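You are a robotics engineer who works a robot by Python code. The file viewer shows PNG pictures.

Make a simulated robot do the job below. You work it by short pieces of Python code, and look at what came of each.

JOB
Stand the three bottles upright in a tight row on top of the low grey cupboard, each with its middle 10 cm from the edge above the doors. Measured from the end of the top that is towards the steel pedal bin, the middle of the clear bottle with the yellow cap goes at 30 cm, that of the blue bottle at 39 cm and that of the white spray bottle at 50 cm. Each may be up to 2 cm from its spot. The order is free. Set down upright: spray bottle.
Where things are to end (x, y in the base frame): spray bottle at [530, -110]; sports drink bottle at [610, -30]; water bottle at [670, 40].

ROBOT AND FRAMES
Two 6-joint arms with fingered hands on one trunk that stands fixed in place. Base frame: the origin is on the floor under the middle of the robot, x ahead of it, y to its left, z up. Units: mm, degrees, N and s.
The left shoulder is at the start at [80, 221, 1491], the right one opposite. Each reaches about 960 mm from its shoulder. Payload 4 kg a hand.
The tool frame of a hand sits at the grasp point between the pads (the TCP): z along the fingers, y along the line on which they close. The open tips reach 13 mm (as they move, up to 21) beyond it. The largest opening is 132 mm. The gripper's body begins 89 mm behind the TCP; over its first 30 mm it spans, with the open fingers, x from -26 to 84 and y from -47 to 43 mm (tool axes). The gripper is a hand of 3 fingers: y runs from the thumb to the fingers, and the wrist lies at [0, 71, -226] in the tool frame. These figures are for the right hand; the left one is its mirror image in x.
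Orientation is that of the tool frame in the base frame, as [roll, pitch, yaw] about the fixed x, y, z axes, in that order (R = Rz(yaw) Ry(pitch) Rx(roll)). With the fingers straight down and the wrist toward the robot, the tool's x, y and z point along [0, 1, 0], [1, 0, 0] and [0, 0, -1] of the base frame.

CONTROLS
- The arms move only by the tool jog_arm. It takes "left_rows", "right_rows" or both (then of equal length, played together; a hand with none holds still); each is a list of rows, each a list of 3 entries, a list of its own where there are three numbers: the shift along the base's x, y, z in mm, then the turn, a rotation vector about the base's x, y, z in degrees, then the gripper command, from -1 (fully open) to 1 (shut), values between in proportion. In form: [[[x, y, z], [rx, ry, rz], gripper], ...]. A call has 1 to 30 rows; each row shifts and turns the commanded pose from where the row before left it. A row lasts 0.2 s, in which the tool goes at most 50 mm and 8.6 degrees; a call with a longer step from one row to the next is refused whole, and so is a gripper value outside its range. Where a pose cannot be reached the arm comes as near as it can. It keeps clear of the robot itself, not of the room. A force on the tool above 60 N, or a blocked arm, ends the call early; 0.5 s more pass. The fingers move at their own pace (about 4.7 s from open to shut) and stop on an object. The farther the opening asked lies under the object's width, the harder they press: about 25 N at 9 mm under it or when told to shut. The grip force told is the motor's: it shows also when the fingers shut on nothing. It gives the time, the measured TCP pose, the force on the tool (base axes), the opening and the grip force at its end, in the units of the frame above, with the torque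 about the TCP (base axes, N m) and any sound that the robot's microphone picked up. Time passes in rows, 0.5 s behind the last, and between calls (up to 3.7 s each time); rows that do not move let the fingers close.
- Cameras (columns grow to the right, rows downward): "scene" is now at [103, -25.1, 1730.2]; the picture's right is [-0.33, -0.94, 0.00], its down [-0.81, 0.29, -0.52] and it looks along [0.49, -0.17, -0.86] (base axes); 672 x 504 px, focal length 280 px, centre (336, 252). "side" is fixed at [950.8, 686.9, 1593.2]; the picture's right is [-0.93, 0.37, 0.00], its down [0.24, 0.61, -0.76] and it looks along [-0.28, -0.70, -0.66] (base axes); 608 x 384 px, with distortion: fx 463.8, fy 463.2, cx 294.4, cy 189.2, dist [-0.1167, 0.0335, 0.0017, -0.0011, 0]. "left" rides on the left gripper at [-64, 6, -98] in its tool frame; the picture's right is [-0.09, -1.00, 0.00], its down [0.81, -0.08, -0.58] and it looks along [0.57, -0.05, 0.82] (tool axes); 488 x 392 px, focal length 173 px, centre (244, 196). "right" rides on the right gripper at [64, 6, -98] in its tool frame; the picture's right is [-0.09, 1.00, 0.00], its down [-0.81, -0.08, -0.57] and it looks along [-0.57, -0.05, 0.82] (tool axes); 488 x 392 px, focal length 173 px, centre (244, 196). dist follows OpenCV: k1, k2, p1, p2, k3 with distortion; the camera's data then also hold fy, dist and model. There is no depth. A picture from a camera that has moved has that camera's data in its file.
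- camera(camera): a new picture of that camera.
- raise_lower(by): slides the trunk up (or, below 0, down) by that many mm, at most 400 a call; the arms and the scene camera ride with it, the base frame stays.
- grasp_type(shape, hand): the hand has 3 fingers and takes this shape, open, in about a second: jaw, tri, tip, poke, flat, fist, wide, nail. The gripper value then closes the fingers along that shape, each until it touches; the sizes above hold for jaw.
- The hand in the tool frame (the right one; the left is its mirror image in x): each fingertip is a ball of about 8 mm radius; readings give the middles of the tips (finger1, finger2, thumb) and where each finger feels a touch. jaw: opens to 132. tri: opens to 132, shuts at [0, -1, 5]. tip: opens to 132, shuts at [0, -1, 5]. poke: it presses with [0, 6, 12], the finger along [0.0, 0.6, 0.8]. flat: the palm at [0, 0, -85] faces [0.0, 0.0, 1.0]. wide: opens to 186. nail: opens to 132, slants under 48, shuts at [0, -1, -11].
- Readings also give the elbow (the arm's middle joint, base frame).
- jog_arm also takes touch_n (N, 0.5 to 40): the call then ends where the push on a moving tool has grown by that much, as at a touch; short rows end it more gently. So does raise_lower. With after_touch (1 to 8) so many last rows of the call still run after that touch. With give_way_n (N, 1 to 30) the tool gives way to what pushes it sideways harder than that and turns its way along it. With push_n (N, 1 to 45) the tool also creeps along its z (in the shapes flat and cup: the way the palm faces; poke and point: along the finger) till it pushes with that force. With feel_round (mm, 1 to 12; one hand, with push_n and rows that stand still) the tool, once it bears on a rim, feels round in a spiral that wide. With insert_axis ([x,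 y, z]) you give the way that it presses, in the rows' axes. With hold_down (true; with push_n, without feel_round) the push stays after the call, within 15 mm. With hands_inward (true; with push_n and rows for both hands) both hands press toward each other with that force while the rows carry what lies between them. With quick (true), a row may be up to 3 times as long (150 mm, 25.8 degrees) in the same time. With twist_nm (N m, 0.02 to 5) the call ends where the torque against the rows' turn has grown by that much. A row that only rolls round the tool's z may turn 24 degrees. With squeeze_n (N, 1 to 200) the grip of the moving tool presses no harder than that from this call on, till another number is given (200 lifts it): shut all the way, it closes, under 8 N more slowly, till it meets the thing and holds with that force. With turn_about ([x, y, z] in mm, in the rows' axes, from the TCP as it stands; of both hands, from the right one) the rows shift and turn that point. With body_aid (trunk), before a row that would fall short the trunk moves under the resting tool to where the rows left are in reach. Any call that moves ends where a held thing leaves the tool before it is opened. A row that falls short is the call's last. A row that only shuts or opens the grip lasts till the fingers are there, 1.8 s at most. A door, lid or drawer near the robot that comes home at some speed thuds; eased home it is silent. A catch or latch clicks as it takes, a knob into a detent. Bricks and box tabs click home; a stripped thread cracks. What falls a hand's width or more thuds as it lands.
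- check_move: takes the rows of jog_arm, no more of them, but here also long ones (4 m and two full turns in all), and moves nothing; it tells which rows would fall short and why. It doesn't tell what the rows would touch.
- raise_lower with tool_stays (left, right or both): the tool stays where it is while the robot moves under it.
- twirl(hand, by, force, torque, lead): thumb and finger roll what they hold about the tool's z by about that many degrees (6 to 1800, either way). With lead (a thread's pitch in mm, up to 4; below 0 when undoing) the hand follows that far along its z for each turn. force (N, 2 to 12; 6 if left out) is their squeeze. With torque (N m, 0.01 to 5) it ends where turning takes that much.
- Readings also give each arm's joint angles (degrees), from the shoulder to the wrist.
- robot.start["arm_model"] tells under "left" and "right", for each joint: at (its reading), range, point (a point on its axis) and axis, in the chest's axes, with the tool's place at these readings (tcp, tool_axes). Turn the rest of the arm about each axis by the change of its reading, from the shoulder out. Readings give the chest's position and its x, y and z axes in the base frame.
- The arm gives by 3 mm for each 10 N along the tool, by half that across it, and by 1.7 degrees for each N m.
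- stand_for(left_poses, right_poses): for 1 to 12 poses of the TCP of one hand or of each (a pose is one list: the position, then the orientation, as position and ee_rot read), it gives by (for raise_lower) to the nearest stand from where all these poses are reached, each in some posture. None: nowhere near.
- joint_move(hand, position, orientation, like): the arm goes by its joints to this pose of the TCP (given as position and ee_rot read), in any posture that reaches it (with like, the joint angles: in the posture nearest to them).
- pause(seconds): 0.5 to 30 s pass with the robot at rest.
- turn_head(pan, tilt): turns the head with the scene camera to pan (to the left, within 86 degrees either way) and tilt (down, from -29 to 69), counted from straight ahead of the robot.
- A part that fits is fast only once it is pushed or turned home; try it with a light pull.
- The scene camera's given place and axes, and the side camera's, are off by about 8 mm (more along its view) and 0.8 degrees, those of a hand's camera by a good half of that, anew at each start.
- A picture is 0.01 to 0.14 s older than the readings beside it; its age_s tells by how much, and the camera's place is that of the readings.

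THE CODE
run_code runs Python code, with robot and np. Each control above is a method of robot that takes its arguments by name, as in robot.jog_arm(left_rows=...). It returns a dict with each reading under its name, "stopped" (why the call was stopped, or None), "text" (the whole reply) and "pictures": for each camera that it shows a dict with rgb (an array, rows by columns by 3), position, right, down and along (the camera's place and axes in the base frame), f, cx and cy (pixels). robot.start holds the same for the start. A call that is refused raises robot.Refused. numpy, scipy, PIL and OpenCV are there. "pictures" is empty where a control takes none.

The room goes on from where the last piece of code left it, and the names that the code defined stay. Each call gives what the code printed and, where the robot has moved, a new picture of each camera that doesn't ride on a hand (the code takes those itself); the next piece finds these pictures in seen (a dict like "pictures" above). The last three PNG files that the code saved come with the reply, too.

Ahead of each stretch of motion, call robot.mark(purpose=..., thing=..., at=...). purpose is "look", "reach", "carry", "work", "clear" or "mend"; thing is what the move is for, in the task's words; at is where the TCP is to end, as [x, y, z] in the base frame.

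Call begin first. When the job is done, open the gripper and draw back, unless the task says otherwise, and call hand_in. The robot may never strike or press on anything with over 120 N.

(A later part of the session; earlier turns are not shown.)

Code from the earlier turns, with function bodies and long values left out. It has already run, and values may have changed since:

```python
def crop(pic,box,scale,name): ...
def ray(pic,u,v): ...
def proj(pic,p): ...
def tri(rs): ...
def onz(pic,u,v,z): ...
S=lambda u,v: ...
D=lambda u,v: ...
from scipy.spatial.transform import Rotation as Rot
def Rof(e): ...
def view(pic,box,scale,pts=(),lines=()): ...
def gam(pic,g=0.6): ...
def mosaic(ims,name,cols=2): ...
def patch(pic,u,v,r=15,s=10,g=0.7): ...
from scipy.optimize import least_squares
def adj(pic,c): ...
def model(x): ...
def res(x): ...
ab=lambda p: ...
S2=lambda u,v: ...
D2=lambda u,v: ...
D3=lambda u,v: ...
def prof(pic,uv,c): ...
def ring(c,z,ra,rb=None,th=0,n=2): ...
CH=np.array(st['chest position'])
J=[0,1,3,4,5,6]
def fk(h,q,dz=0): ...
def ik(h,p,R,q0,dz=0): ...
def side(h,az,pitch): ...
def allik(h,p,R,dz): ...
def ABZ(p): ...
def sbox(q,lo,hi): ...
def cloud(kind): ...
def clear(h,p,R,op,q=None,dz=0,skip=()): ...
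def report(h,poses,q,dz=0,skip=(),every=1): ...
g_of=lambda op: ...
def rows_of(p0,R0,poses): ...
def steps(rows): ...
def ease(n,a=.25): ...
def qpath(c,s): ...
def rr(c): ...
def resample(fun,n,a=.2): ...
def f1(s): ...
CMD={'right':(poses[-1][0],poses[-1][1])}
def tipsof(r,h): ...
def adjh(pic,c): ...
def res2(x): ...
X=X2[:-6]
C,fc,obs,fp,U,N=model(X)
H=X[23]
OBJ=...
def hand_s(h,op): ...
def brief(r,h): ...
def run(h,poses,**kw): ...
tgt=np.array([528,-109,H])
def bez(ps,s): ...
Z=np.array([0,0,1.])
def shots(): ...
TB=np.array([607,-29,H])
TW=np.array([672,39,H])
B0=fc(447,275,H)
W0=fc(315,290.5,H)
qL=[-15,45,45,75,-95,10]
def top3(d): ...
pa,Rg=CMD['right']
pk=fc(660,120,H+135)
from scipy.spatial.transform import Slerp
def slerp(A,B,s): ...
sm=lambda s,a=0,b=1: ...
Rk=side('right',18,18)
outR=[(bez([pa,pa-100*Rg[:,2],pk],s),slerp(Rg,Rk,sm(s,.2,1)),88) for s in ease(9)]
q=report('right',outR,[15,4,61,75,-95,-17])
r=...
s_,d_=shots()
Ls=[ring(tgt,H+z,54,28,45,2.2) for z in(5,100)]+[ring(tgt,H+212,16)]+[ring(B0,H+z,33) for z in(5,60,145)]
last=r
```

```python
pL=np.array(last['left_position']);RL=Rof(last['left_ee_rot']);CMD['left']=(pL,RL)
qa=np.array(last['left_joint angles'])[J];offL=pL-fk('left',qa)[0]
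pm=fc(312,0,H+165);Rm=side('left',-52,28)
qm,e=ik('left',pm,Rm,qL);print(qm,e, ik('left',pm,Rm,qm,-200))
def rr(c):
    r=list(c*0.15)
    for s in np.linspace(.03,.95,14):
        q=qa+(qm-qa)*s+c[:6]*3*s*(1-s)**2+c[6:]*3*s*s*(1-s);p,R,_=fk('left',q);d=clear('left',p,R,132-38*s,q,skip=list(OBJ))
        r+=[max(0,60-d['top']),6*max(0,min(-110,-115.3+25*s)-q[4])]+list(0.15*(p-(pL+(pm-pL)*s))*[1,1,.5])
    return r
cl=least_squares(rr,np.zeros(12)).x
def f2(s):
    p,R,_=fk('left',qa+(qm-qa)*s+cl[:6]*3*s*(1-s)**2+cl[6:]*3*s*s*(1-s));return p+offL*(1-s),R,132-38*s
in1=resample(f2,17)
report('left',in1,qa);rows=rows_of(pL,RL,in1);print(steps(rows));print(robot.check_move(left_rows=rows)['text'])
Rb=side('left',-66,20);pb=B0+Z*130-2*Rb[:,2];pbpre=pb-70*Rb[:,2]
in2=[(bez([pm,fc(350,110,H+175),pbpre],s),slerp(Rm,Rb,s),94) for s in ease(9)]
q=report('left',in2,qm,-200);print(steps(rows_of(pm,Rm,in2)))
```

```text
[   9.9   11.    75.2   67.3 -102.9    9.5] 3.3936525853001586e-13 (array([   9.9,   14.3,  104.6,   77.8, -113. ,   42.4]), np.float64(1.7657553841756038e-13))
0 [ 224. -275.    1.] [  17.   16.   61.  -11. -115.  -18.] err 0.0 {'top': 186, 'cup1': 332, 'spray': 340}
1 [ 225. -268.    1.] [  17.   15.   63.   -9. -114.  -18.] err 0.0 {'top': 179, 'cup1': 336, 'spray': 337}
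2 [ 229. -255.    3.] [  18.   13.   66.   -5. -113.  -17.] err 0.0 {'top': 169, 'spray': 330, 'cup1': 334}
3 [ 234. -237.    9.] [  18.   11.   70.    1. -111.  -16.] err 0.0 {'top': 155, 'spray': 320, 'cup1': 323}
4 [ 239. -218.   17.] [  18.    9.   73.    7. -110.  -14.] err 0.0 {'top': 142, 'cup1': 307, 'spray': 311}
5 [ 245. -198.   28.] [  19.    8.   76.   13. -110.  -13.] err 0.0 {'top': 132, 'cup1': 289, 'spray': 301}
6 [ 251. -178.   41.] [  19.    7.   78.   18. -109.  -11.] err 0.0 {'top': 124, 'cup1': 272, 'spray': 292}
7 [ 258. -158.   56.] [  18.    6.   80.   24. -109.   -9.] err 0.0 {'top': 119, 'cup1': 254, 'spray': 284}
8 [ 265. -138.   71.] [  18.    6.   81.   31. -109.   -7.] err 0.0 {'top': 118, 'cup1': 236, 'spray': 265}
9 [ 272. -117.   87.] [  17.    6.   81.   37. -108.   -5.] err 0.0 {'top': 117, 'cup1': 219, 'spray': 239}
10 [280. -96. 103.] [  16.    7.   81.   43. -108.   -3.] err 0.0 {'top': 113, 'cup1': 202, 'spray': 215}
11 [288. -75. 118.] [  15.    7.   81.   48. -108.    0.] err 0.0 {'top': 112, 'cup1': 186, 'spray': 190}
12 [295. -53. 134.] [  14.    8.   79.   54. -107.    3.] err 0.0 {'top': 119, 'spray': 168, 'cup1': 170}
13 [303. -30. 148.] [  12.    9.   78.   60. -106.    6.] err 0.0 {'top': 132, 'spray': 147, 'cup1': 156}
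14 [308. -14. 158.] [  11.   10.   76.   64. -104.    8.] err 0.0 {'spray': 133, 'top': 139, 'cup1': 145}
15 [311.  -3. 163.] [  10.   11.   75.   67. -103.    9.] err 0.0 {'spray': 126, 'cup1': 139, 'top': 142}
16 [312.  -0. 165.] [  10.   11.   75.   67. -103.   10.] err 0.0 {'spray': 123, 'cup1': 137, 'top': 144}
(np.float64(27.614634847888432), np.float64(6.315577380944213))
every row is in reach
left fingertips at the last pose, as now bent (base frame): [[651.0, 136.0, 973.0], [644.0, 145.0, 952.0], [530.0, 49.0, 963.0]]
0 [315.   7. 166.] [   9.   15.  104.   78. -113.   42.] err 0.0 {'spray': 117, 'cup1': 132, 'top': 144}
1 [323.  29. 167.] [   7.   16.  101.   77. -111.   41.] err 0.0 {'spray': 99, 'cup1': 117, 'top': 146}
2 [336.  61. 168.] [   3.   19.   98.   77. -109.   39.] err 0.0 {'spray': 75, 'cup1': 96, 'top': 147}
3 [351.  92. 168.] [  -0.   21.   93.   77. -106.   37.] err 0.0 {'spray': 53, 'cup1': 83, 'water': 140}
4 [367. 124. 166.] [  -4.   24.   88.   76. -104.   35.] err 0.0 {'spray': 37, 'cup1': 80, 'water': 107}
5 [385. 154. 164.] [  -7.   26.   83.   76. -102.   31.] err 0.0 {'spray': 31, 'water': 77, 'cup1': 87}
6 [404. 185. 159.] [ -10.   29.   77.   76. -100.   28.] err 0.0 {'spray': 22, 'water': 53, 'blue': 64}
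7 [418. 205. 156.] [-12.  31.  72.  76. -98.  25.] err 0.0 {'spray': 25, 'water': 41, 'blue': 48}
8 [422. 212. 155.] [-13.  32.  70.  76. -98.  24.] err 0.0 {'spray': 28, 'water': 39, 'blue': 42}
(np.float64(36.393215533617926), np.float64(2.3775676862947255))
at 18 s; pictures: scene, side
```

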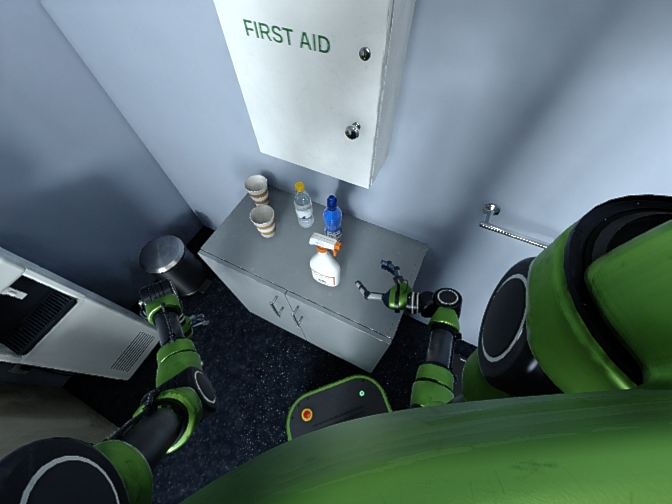

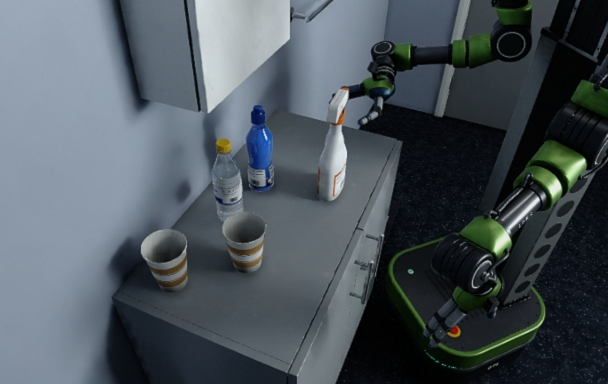

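```python
OBJ['blue']=('blue',ab(TB)[:2])
LP=[]
for c,hh,az,pt in[(W0,116,-48,21),(W0,116,-52,21),(TW,116,-65,21),(B0,130,-66,20),(TB,130,-68,20)]:
    R=side('left',az,pt);p=c+Z*hh-2*R[:,2];q,e=ik('left',p,R,qL,-200);print(q,round(e,1),top3(clear('left',p,R,90,q,-200,['water'])))
    LP.append([float(v) for v in np.r_[p,Rot.from_matrix(R).as_euler('xyz',degrees=True)]])
OBJ['blue']=('blue',ab(B0)[:2])
print(robot.stand_for(left_poses=LP)['text'])
Rm=side('left',-46,25);qm,e=ik('left',pm,Rm,qL);print(qm,ik('left',pm,Rm,qm,-200))
cl=least_squares(rr,cl).x
in1=resample(f2,15);rows=rows_of(pL,RL,in1);print(steps(rows));report('left',in1,qa,every=3)
t=robot.check_move(left_rows=rows)['text'];print(t)
if t.startswith('every'):
    robot.mark(purpose='reach',thing='blue sports drink bottle',at=[float(v) for v in pb])
    r=run('left',in1);print(r['text'])
```

```text
[-11.3  46.   40.   74.5 -77.9  13.1] 0.0 {'cup1': 25, 'blue': 28, 'wall': 94}
[-10.6  51.   30.5  75.1 -81.3   7.4] 0.0 {'cup1': 23, 'blue': 37, 'wall': 90}
[   4.1   30.8   66.8   75.8 -112.2   15.7] 0.0 {'blue': 6, 'cup1': 24, 'spray': 94}
[-17.9  40.4  52.   74.8 -90.5  15.5] 0.0 {'blue': -21, 'spray': 41, 'cup1': 75}
[  -2.8   21.6   83.1   78.8 -109.8   23.6] 0.0 {'spray': 9, 'blue': 13, 'cup1': 98}
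by: -500.0
[  9.9   7.2  78.2  70.3 -96.7   9.5] (array([   9.9,   10.3,  108.3,   77. , -106.3,   41.9]), np.float64(2.601341020499143e-13))
(np.float64(31.17265407920881), np.float64(7.368650830525699))
0 [ 224. -274.    1.] [  17.   16.   62.  -11. -115.  -18.] err 0.0 {'top': 185, 'cup1': 332, 'spray': 340}
3 [ 237. -226.   14.] [  18.   10.   72.    5. -111.  -15.] err 0.0 {'top': 148, 'cup1': 314, 'spray': 315}
6 [ 258. -158.   57.] [  19.    6.   81.   25. -108.   -9.] err 0.0 {'top': 121, 'cup1': 255, 'spray': 285}
9 [284. -87. 110.] [  16.    5.   82.   47. -105.   -1.] err 0.0 {'top': 109, 'cup1': 198, 'spray': 201}
12 [307. -17. 156.] [ 11.   7.  79.  66. -99.   7.] err 0.0 {'spray': 132, 'top': 138, 'cup1': 152}
14 [312.  -0. 165.] [ 10.   7.  78.  70. -97.   9.] err 0.0 {'spray': 119, 'cup1': 143, 'top': 144}
every row is in reach
left fingertips at the last pose, as now bent (base frame): [[646.0, 143.0, 973.0], [639.0, 150.0, 952.0], [535.0, 43.0, 963.0]]
t: 21.9
left_position: [586.3, 96.9, 965.1]
left_ee_rot: [179.5, 64.8, 133.5]
left_ft_force: [-0.2, -0.6, -0.2]
left_torque: [-0.04, 0.05, 0.02]
left_opening: 93.9
left_grip_force: 0.1
left_shape: jaw
left_fingertips: [[-11.5, 55.1, 5.5], [11.7, 55.5, 5.0], [0.7, -55.7, 3.6]]
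left_joint angles: [9.9, 6.7, 0.0, 79.4, 70.1, -96.8, 10.1]
left_elbow: [160.2, 235.1, 1122.5]
right_position: [427.2, -235.3, 936.4]
right_ee_rot: [-179.8, -71.9, 17.8]
right_ft_force: [0.0, -0.6, 0.6]
right_torque: [-0.01, -0.03, 0.0]
right_opening: 85.6
right_grip_force: 0.0
right_shape: jaw
right_fingertips: [[12.1, 51.8, 4.0], [-12.2, 52.4, 6.1], [-0.7, -52.1, 3.6]]
right_joint angles: [42.1, -21.4, 0.0, 96.9, 73.7, -97.5, -5.2]
right_elbow: [7.4, -152.2, 1124.5]
left joints allow a turn about the tool's z of: [180.0, -150.0]
trunk travel left (down, up): [-744.0, 96.0]
chest position: [1.1, 0.4, 1491.3]
chest axes: [[1.0, 0.0, -0.0014], [0.0, 1.0, -0.0001], [0.0014, 0.0001, 1.0]]
head pan, tilt: [-19.5, 58.7]
at 22 s; pictures: scene, side
```

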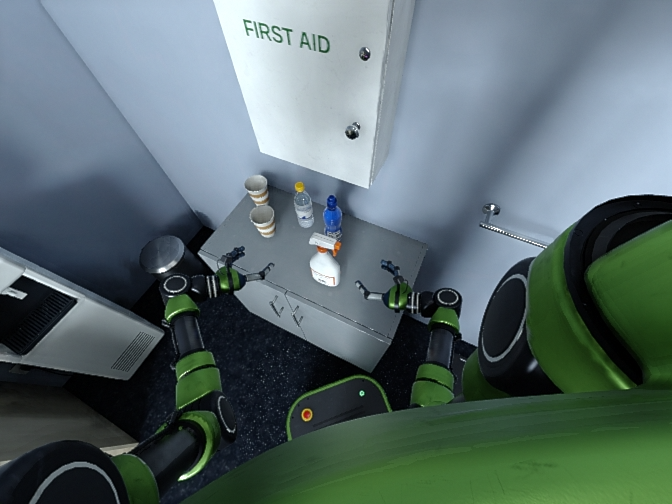

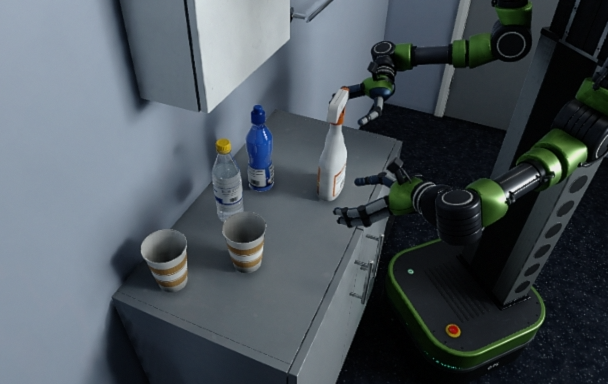

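```python
def pose6(c,hh,az,pt):
    R=side('left',az,pt);p=c+Z*hh-2*R[:,2];return [float(v) for v in np.r_[p,Rot.from_matrix(R).as_euler('xyz',degrees=True)]],p,R
for n,c,hh,az,pt in[('W0',W0,116,-48,21),('W0',W0,116,-52,21),('B0',B0,130,-66,20),('TB',TB,130,-68,20),('TW',TW,116,-65,21),('TW',TW,116,-68,21),('TW',TW,116,-71,21),('TW',TW,116,-74,21),('TW',TW,116,-77,21)]:
    v,p,R=pose6(c,hh,az,pt);o=robot.stand_for(left_poses=[v]);by=o.get('by')
    print(n,az,o['text'],ik('left',p,R,qL,by) if by is not None else None)
for az in(-60,-62,-64,-66,-68):
    print(az,robot.stand_for(left_poses=[pose6(W0,116,-48,21)[0],pose6(TW,116,az,21)[0]])['text'])
```

```text
W0 -48 by: -500.0 (array([-11.3,  57.7,  68.9,  70.5, -90.6,  51.9]), np.float64(5.553952984413013e-13))
W0 -52 by: -500.0 (array([-10.6,  59.8,  64.3,  73.1, -93.5,  48.4]), np.float64(1.0914582809565844e-12))
B0 -66 by: -400.0 (array([-17.9,  47.3,  73.3,  76.8, -97.6,  42.9]), np.float64(6.203756651697457e-13))
TB -68 by: -300.0 (array([  -2.8,   25.9,   93.8,   84.5, -112. ,   39.4]), np.float64(1.0981672061348066e-12))
TW -65 by: -500.0 (array([   4.1,   48.2,   88.8,   94. , -115. ,   58.8]), np.float64(3.058309274544133))
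TW -68 by: -700.0 (array([   4.1,   73.2,   76. ,  102.4, -115. ,   72.5]), np.float64(3.2511832734452706))
TW -71 by: None None
TW -74 by: None None
TW -77 by: None None
-60 by: -400.0
-62 by: -400.0
-64 by: -400.0
-66 by: -600.0
-68 by: -700.0
at 22 s; pictures: scene, side
```

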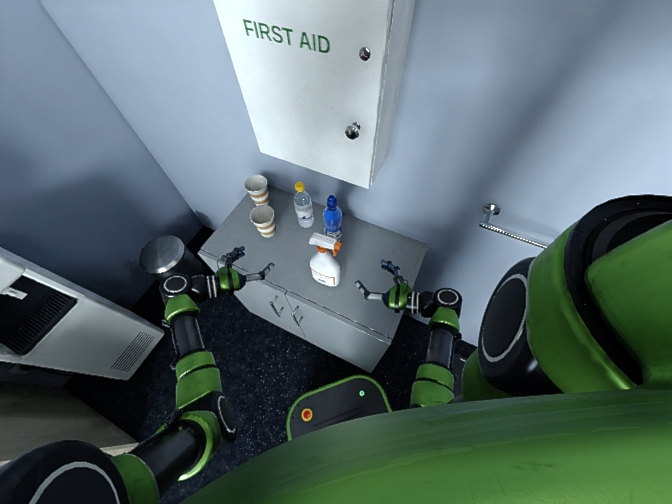

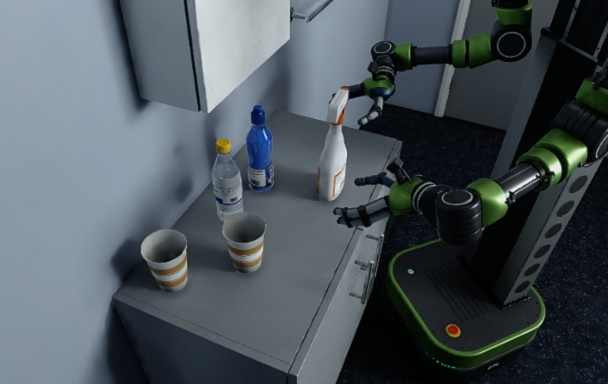

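```python
for up in(180,200,230):
    seq=[(pm+Z*up,Rm,94)]
    for c,hh,az,pt in[(B0,130,-66,20),(TB,130,-71,20),(W0,116,-50,21),(TW,116,-66,21),(TW,116,-68,21),(TW,116,-70,21)]:
        _,p,R=pose6(c,hh,az,pt);seq.append((p+Z*up,R,94))
    print(up,robot.check_move(left_rows=rows_of(*CMD['left'],seq))['text'].split('\n')[0])
rL1=r;pl1=robot.camera(camera='left')['pictures']['left'];s_,d_=shots();T=tipsof(r,'left')
Ls=[ring(tgt,H+z,54,28,45,2.2) for z in(5,100)]+[ring(B0,H+z,33) for z in(5,60,145)]+[ring(W0,H+z,33) for z in(5,70,140)]+[[fc(600,0,H),fc(200,0,H)]]
view(gam(pl1,.8),(0,0,488,392),3,T,lines=Ls).save('a.png')
mosaic([view(gam(s_,.8),(210,220,300,310),9,T),view(gam(d_,.8),(320,155,410,245),9,T)],'b.png')
```

```text
180 every row is in reach
200 every row is in reach
230 every row is in reach
at 22 s; pictures: scene, side, a.png, b.png
```

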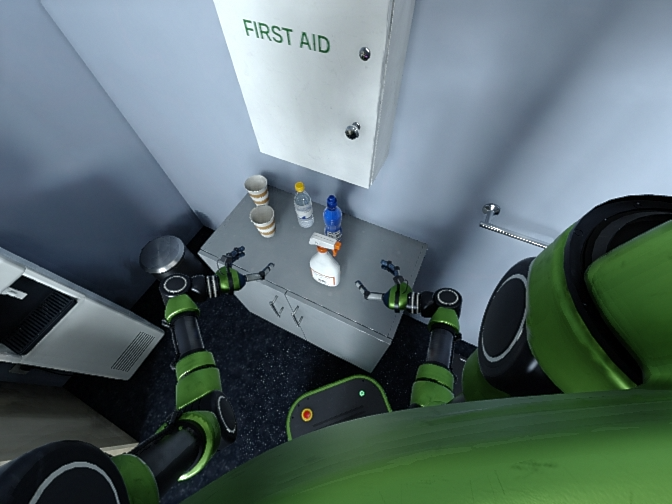

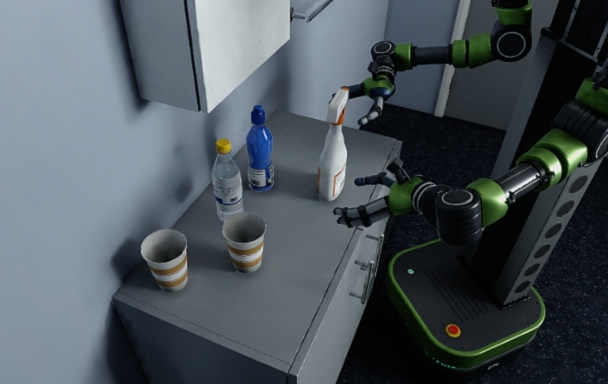

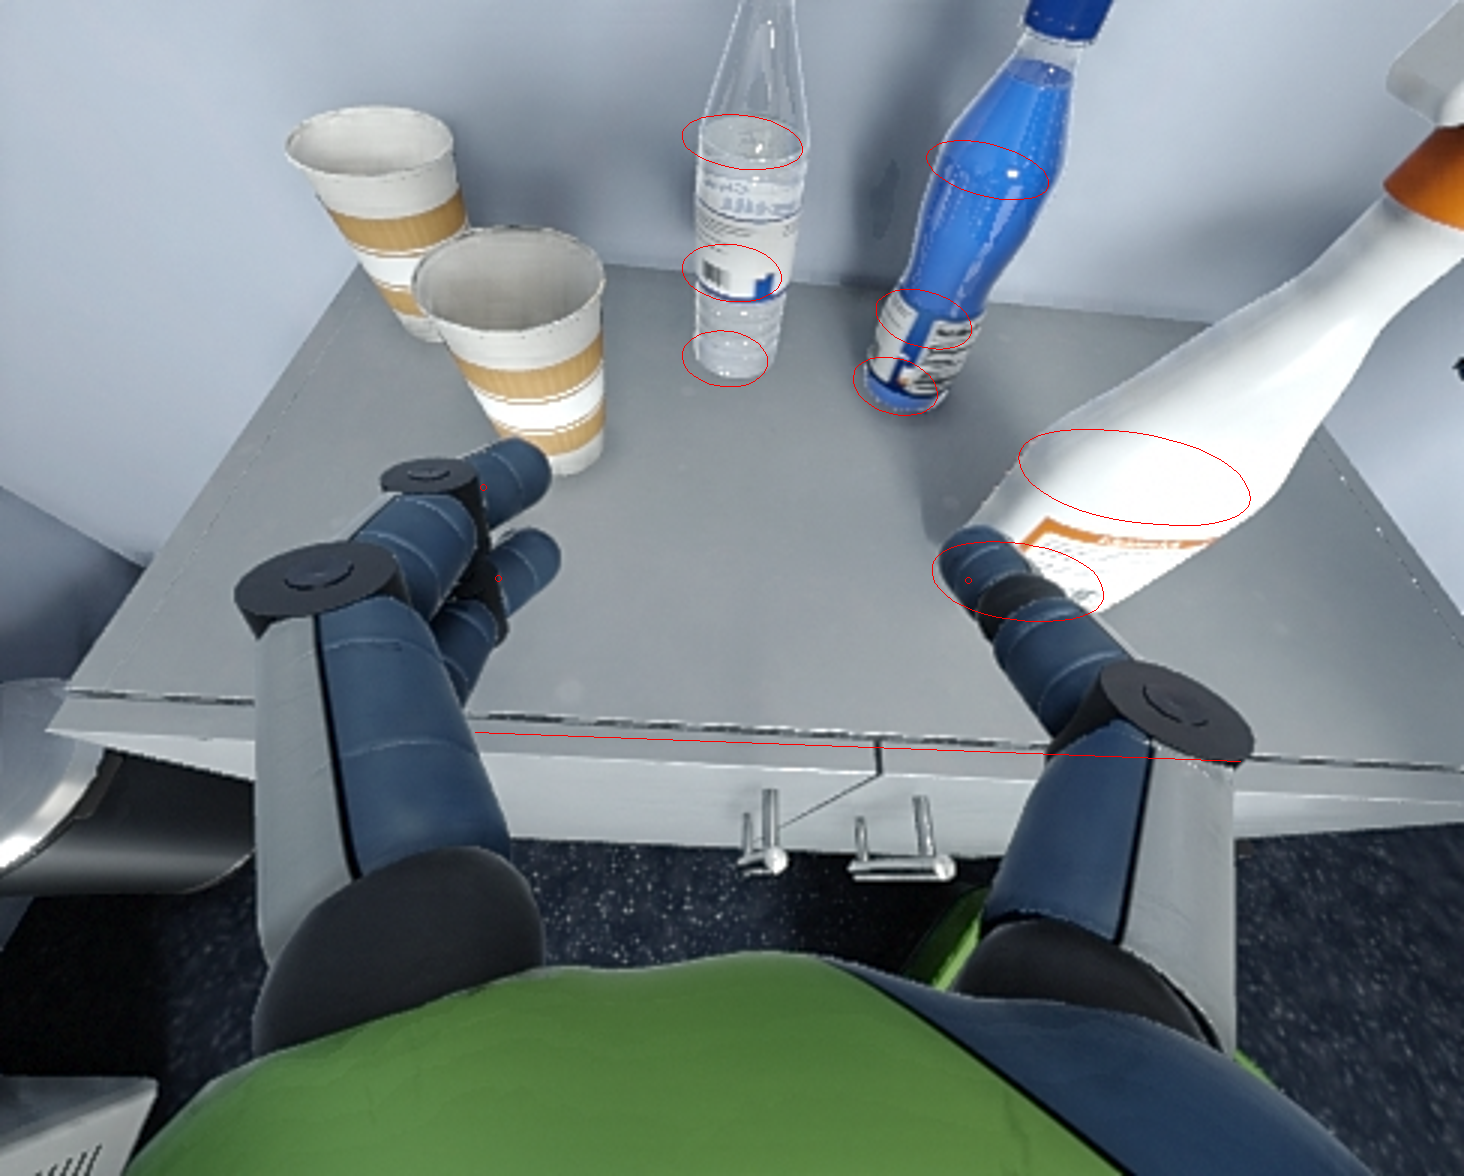

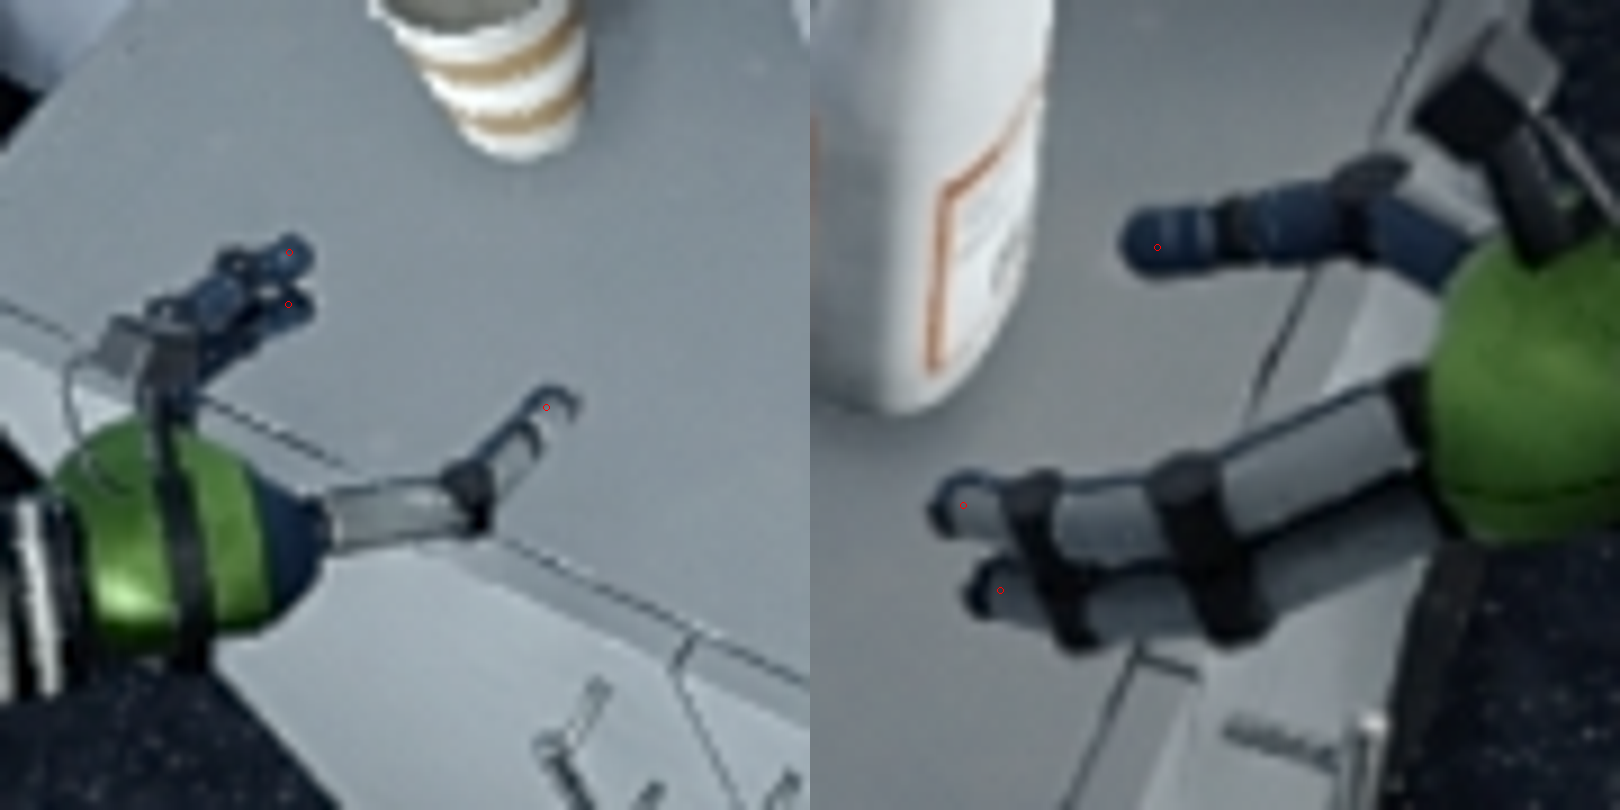

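```python
ob=[(T[0],(515,473)),(T[1],(530,560)),(T[2],(978,565)),(fc(0,0,H),(68,685)),(fc(X[21]/2,-1,H),(878,739)),(fc(0,X[22],H),(358,264))]
def rl(c):return np.r_[np.concatenate([proj(adjh(pl1,c),p)-np.array(uv)/3 for p,uv in ob]),c[:3]/4,c[3:]/.4]
sl=least_squares(rl,np.zeros(6));CL=sl.x;print(CL,sl.fun)
r=robot.raise_lower(by=-190,tool_stays='both');brief(r,'left');brief(r,'right');print(r['chest position'],r['left_joint angles'])
DZ=r['chest position'][2]-CH[2]
if not r['stopped'] and DZ<-175:
    pm2=np.array(r['left_position']);Rm2=Rof(r['left_ee_rot']);CMD['left']=(pm2,Rm2)
    in2=[(bez([pm2,fc(345,115,H+175),pbpre],s),slerp(Rm2,Rb,min(1,s*1.25)),94) for s in ease(10)]
    q=report('left',in2,qm,DZ)
    t=robot.check_move(left_rows=rows_of(pm2,Rm2,in2))['text'];print(t)
    if t.startswith('every') and min(min(clear('left',*p).values()) for p in in2)>18:
        r=run('left',in2);brief(r,'left');print(pbpre,Rot.from_matrix(Rb).as_euler('xyz',degrees=True))
def look(Ls,r):
    T=tipsof(r,'left');pl=adjh(robot.camera(camera='left')['pictures']['left'],CL);s_,d_=shots()
    view(gam(pl,.8),(0,0,488,392),3,T,lines=Ls).save('a.png')
    mosaic([view(gam(s_,.9),(230,130,370,290),6,T,Ls),view(gam(d_,.8),(190,85,370,285),5,T,Ls)],'b.png')
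    return pl,s_,d_
pl,s_,d_=look(Ls[:-1],r)
```

```text
[-3.7  5.1 -7.1  0.2 -0.2 -0.2] [ 0.9 -0.1 -0.6 -0.1 -1.6 -0.8 -0.9  5.3  0.3 -0.2  4.7 -5.  -0.9  1.3
 -1.8  0.4 -0.6 -0.5]
{'t': 23.4, 'stopped': None, 'left_position': [586.0, 96.7, 965.0], 'left_ee_rot': [179.5, 64.8, 133.5], 'left_ft_force': [-0.1, -0.9, -0.1], 'left_torque': [-0.02, -0.03, -0.02], 'left_opening': 93.9, 'left_grip_force': 0.0}
{'t': 23.4, 'stopped': None, 'right_position': [427.6, -235.2, 936.5], 'right_ee_rot': [-179.8, -71.8, 17.8], 'right_ft_force': [0.1, -0.7, 0.2], 'right_torque': [-0.02, -0.04, 0.01], 'right_opening': 85.6, 'right_grip_force': 0.1}
[1.8, 1.0, 1448.4] [9.8, 5.9, 0.0, 87.5, 71.1, -99.3, 17.1]
at 23 s; pictures: scene, side, a.png, b.png
```

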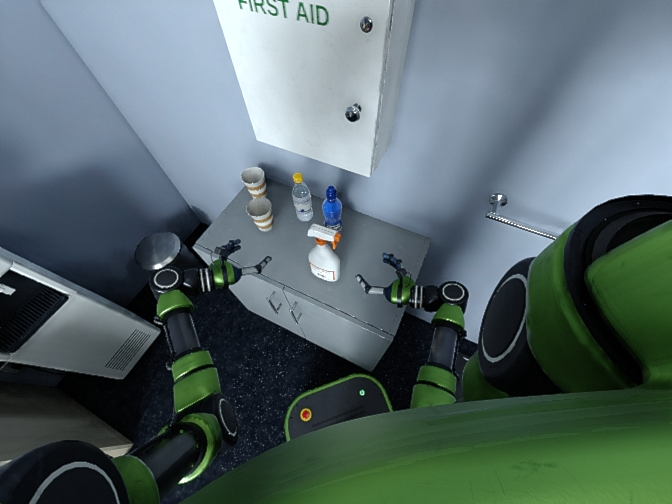

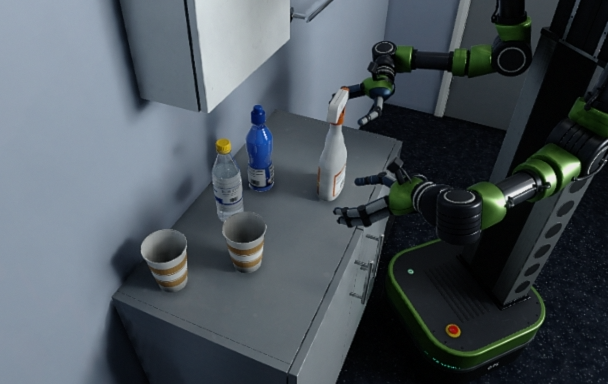

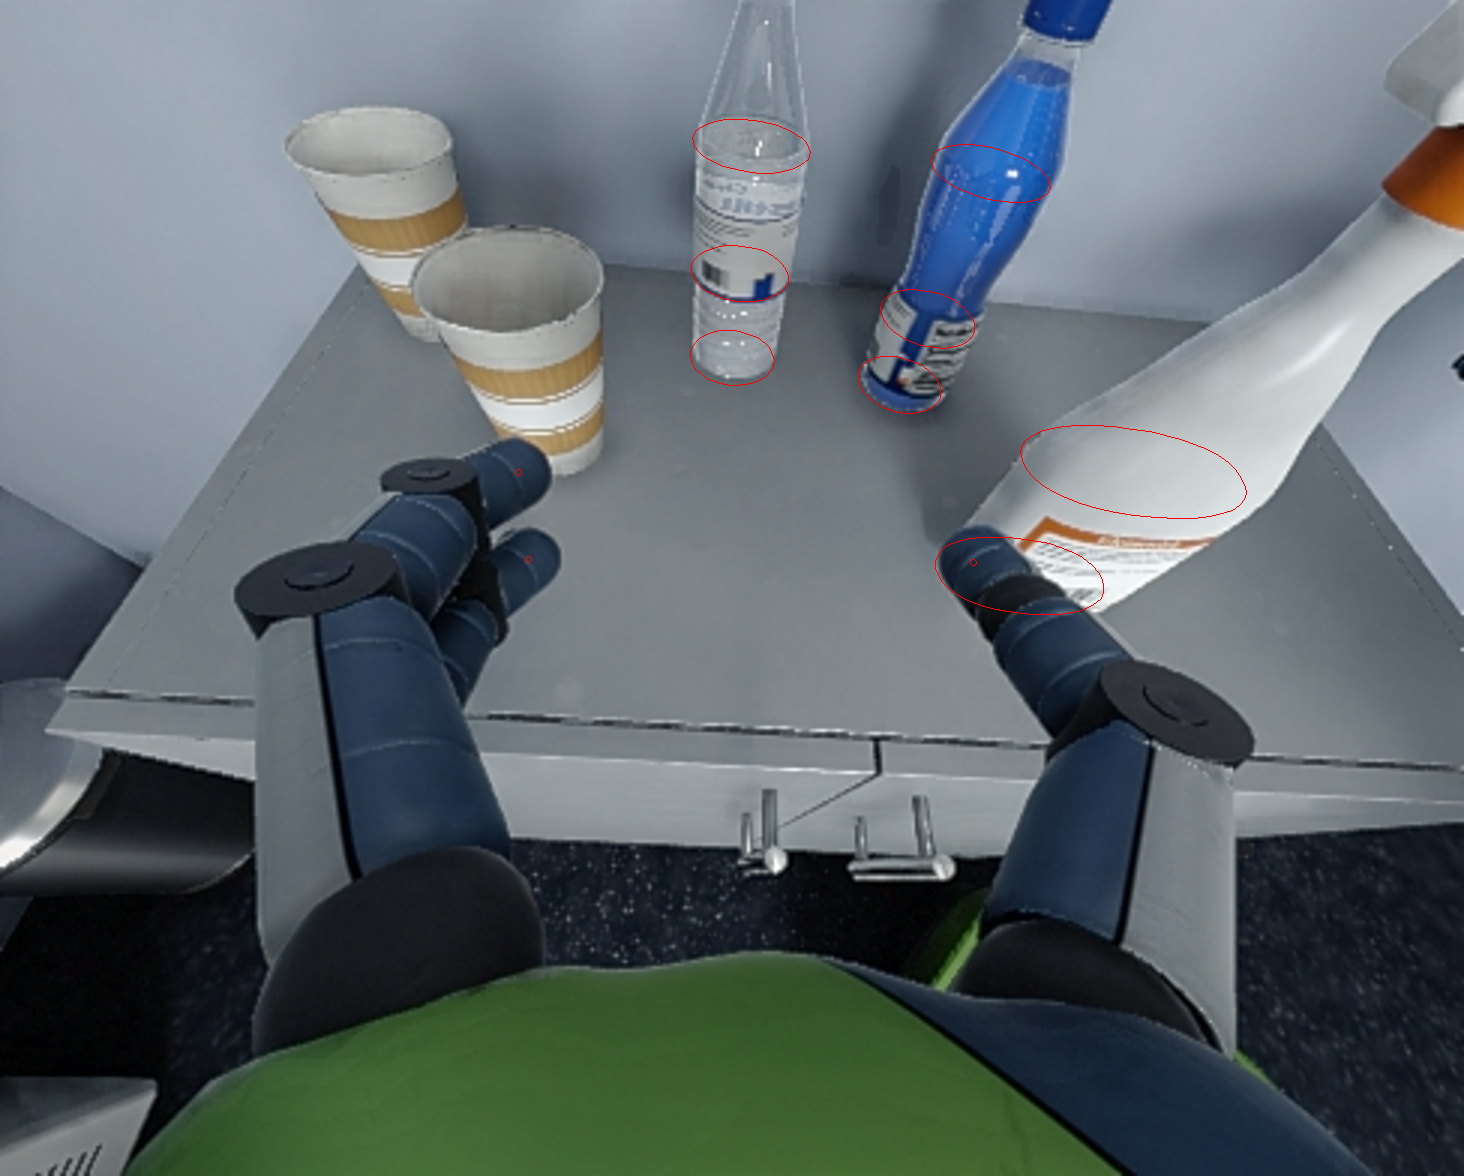

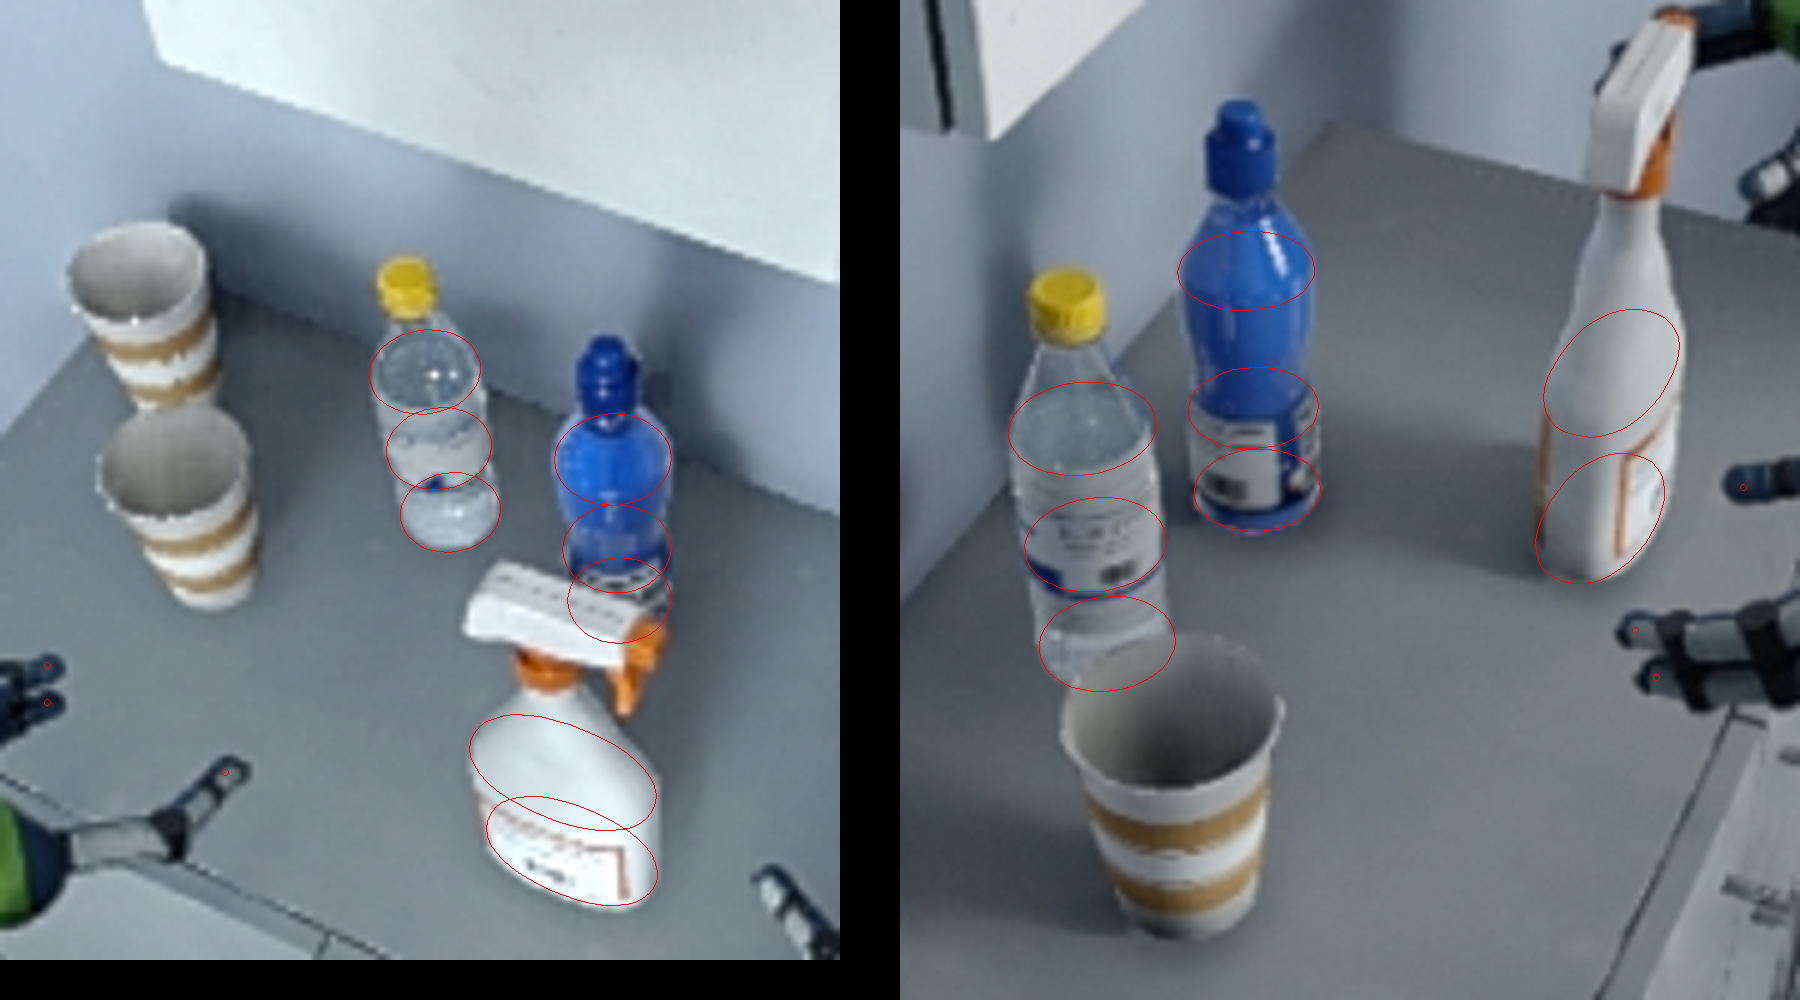

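```python
print(r['text'])
```

```text
t: 23.4
left_position: [586.0, 96.7, 965.0]
left_ee_rot: [179.5, 64.8, 133.5]
left_ft_force: [-0.1, -0.9, -0.1]
left_torque: [-0.02, -0.03, -0.02]
left_opening: 93.9
left_grip_force: 0.0
left_shape: jaw
left_fingertips: [[-11.5, 55.1, 5.5], [11.7, 55.5, 5.0], [0.7, -55.7, 3.6]]
left_joint angles: [9.8, 5.9, 0.0, 87.5, 71.1, -99.3, 17.1]
left_elbow: [154.9, 234.7, 1079.6]
right_position: [427.6, -235.2, 936.5]
right_ee_rot: [-179.8, -71.8, 17.8]
right_ft_force: [0.1, -0.7, 0.2]
right_torque: [-0.02, -0.04, 0.01]
right_opening: 85.6
right_grip_force: 0.1
right_shape: jaw
right_fingertips: [[12.1, 51.8, 4.0], [-12.2, 52.4, 6.1], [-0.7, -52.1, 3.6]]
right_joint angles: [42.0, -23.3, 0.0, 105.7, 74.7, -99.2, 1.5]
right_elbow: [-5.1, -145.2, 1094.1]
right hand out of reach, approached as far as the arm can: row 1
trunk travel left (down, up): [-701.0, 139.0]
chest position: [1.8, 1.0, 1448.4]
chest axes: [[1.0, 0.0, -0.0014], [0.0, 1.0, -0.0001], [0.0014, 0.0001, 1.0]]
head pan, tilt: [-19.5, 58.7]
at 23 s; pictures: none, as the robot has not moved
```

```python
pR=np.array(r['right_position']);RR=Rof(r['right_ee_rot']);CMD['right']=(pR,RR);qR=np.array(r['right_joint angles'])[J]
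for sh in([0,0,0],[20,-10,0],[30,-20,0],[40,-30,0],[50,-45,0],[70,-60,0]):
    sh=np.array(sh,float)
    seq=[(pR+sh+Z*k,RR,88) for k in(0,30,60,90,120,150)]
    q,e=ik('right',pR+sh,RR,qR,-190)
    print(sh,q,top3(clear('right',pR+sh,RR,88,q,-190)),robot.check_move(right_rows=rows_of(pR,RR,seq))['text'].split('\n')[0])
```

```text
[0. 0. 0.] [  41.7  -23.6  130.7   79.7 -104.4   26.4] {'spray': 78, 'top': 116, 'rail': 191} right hand would fall short: row 2, 3, 4, 5, 6 (row 2: the arm would meet the robot's body; short by 21.0 mm and 0.0 degrees; the last pose is in reach with the trunk moved by -50.0 mm; with body_aid the robot looks for a place from which the rows are in reach)
[ 20. -10.   0.] [  40.3  -20.   128.2   79.6 -103.4   27.8] {'spray': 69, 'top': 116, 'rail': 171} every row is in reach
[ 30. -20.   0.] [  40.6  -17.6  126.4   79.8 -103.7   28.3] {'spray': 69, 'top': 116, 'rail': 157} every row is in reach
[ 40. -30.   0.] [  40.8  -15.4  124.6   80.  -104.    28.8] {'spray': 71, 'top': 116, 'rail': 143} every row is in reach
[ 50. -45.   0.] [  41.8  -12.6  122.3   80.4 -105.    29.1] {'spray': 80, 'top': 116, 'rail': 126} every row is in reach
[ 70. -60.   0.] [  41.4   -8.7  118.8   80.4 -104.7   29.5] {'spray': 88, 'rail': 102, 'top': 111} every row is in reach
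at 23 s; pictures: scene, side
```

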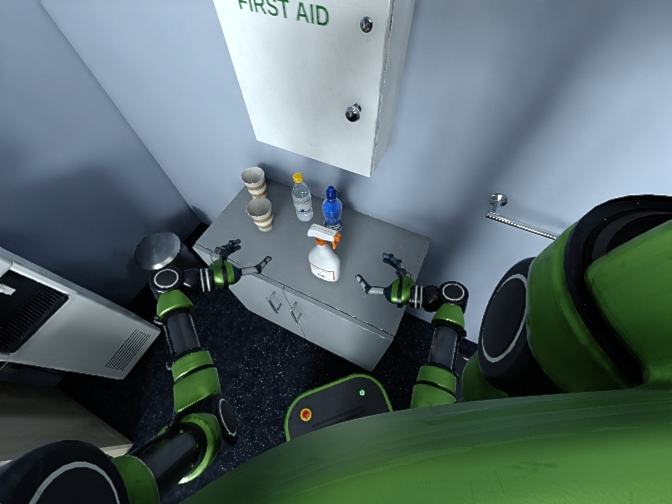

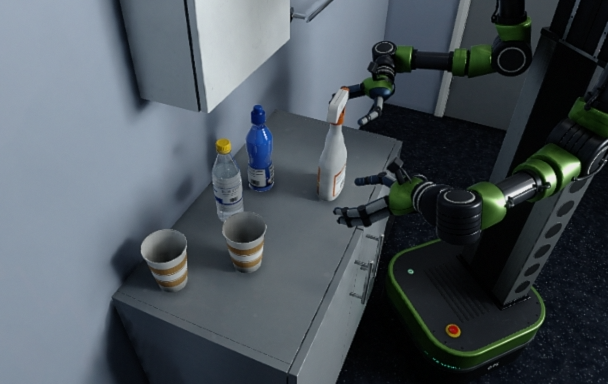

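```python
sh=np.array([32,-26,0.])
robot.mark(purpose='clear',thing='spray bottle',at=[float(v) for v in pR+sh])
r=run('right',[(pR+sh*s,RR,88) for s in(.25,.75,1)]);brief(r,'right')
robot.mark(purpose='reach',thing='blue sports drink bottle',at=[float(v) for v in pb])
r=robot.raise_lower(by=-147,tool_stays='both');brief(r,'left');brief(r,'right');print(r['chest position'],r['left_joint angles'])
DZ=r['chest position'][2]-CH[2]
if not r['stopped'] and DZ<-175:
    pm2=np.array(r['left_position']);Rm2=Rof(r['left_ee_rot']);CMD['left']=(pm2,Rm2)
    in2=[(bez([pm2,fc(345,115,H+175),pbpre],s),slerp(Rm2,Rb,min(1,s*1.25)),94) for s in ease(10)]
    q=report('left',in2,qm,DZ)
    t=robot.check_move(left_rows=rows_of(pm2,Rm2,in2))['text'];print(t)
    if t.startswith('every') and min(min(clear('left',*p).values()) for p in in2)>18:
        r=run('left',in2);brief(r,'left');print(pbpre,Rot.from_matrix(Rb).as_euler('xyz',degrees=True))
else:print(r['text'])
pl,s_,d_=look(Ls[:-1],r)
```

```text
{'t': 24.5, 'stopped': None, 'right_position': [458.4, -260.8, 936.8], 'right_ee_rot': [179.9, -72.0, 17.9], 'right_ft_force': [1.8, -0.6, 0.0], 'right_torque': [-0.02, 0.01, 0.0], 'right_opening': 85.6, 'right_grip_force': 0.1}
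{'t': 27.2, 'stopped': None, 'left_position': [585.2, 97.4, 965.7], 'left_ee_rot': [179.5, 64.8, 133.5], 'left_ft_force': [-0.2, -0.3, 0.4], 'left_torque': [0.02, -0.01, 0.02], 'left_opening': 93.9, 'left_grip_force': 0.1}
{'t': 27.2, 'stopped': None, 'right_position': [460.0, -261.8, 938.0], 'right_ee_rot': [179.9, -71.9, 17.6], 'right_ft_force': [0.1, -0.2, 0.6], 'right_torque': [-0.02, -0.02, -0.01], 'right_opening': 85.6, 'right_grip_force': 0.0}
[2.0, 0.5, 1303.1] [9.9, 9.3, 0.0, 108.0, 76.3, -106.1, 40.5]
0 [315.   5. 167.] [   9.   10.  107.   76. -106.   40.] err 0.0 {'spray': 115, 'cup1': 140, 'top': 146}
1 [320.  23. 168.] [   7.   12.  104.   77. -105.   39.] err 0.0 {'spray': 101, 'cup1': 125, 'top': 147}
2 [331.  53. 169.] [   4.   15.   99.   77. -105.   37.] err 0.0 {'spray': 80, 'cup1': 102, 'top': 148}
3 [343.  82. 169.] [   1.   18.   94.   77. -104.   35.] err 0.0 {'spray': 61, 'cup1': 86, 'top': 147}
4 [356. 110. 168.] [  -2.   21.   89.   77. -104.   32.] err 0.0 {'spray': 46, 'cup1': 77, 'water': 123}
5 [372. 138. 166.] [  -5.   25.   83.   77. -103.   29.] err 0.0 {'spray': 36, 'cup1': 79, 'water': 93}
6 [388. 165. 163.] [  -8.   28.   76.   77. -103.   25.] err 0.0 {'spray': 31, 'water': 66, 'cup1': 84}
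7 [407. 191. 159.] [ -10.   30.   72.   76. -100.   23.] err 0.0 {'spray': 23, 'water': 47, 'blue': 60}
8 [418. 207. 156.] [-12.  31.  70.  76. -98.  23.] err 0.0 {'spray': 25, 'water': 40, 'blue': 47}
9 [422. 212. 155.] [-13.  32.  69.  76. -97.  22.] err 0.0 {'spray': 28, 'water': 39, 'blue': 42}
every row is in reach
left fingertips at the last pose, as now bent (base frame): [[714.0, -116.0, 962.0], [711.0, -108.0, 939.0], [611.0, -156.0, 951.0]]
{'t': 30.2, 'stopped': None, 'left_position': [661.8, -130.5, 952.9], 'left_ee_rot': [-178.9, 69.9, 115.2], 'left_ft_force': [-0.6, -0.6, -0.4], 'left_torque': [-0.04, 0.05, -0.02], 'left_opening': 93.9, 'left_grip_force': 0.1}
[ 659.6 -130.1  953.4] [-180.   70.  114.]
at 30 s; pictures: scene, side, a.png, b.png
```

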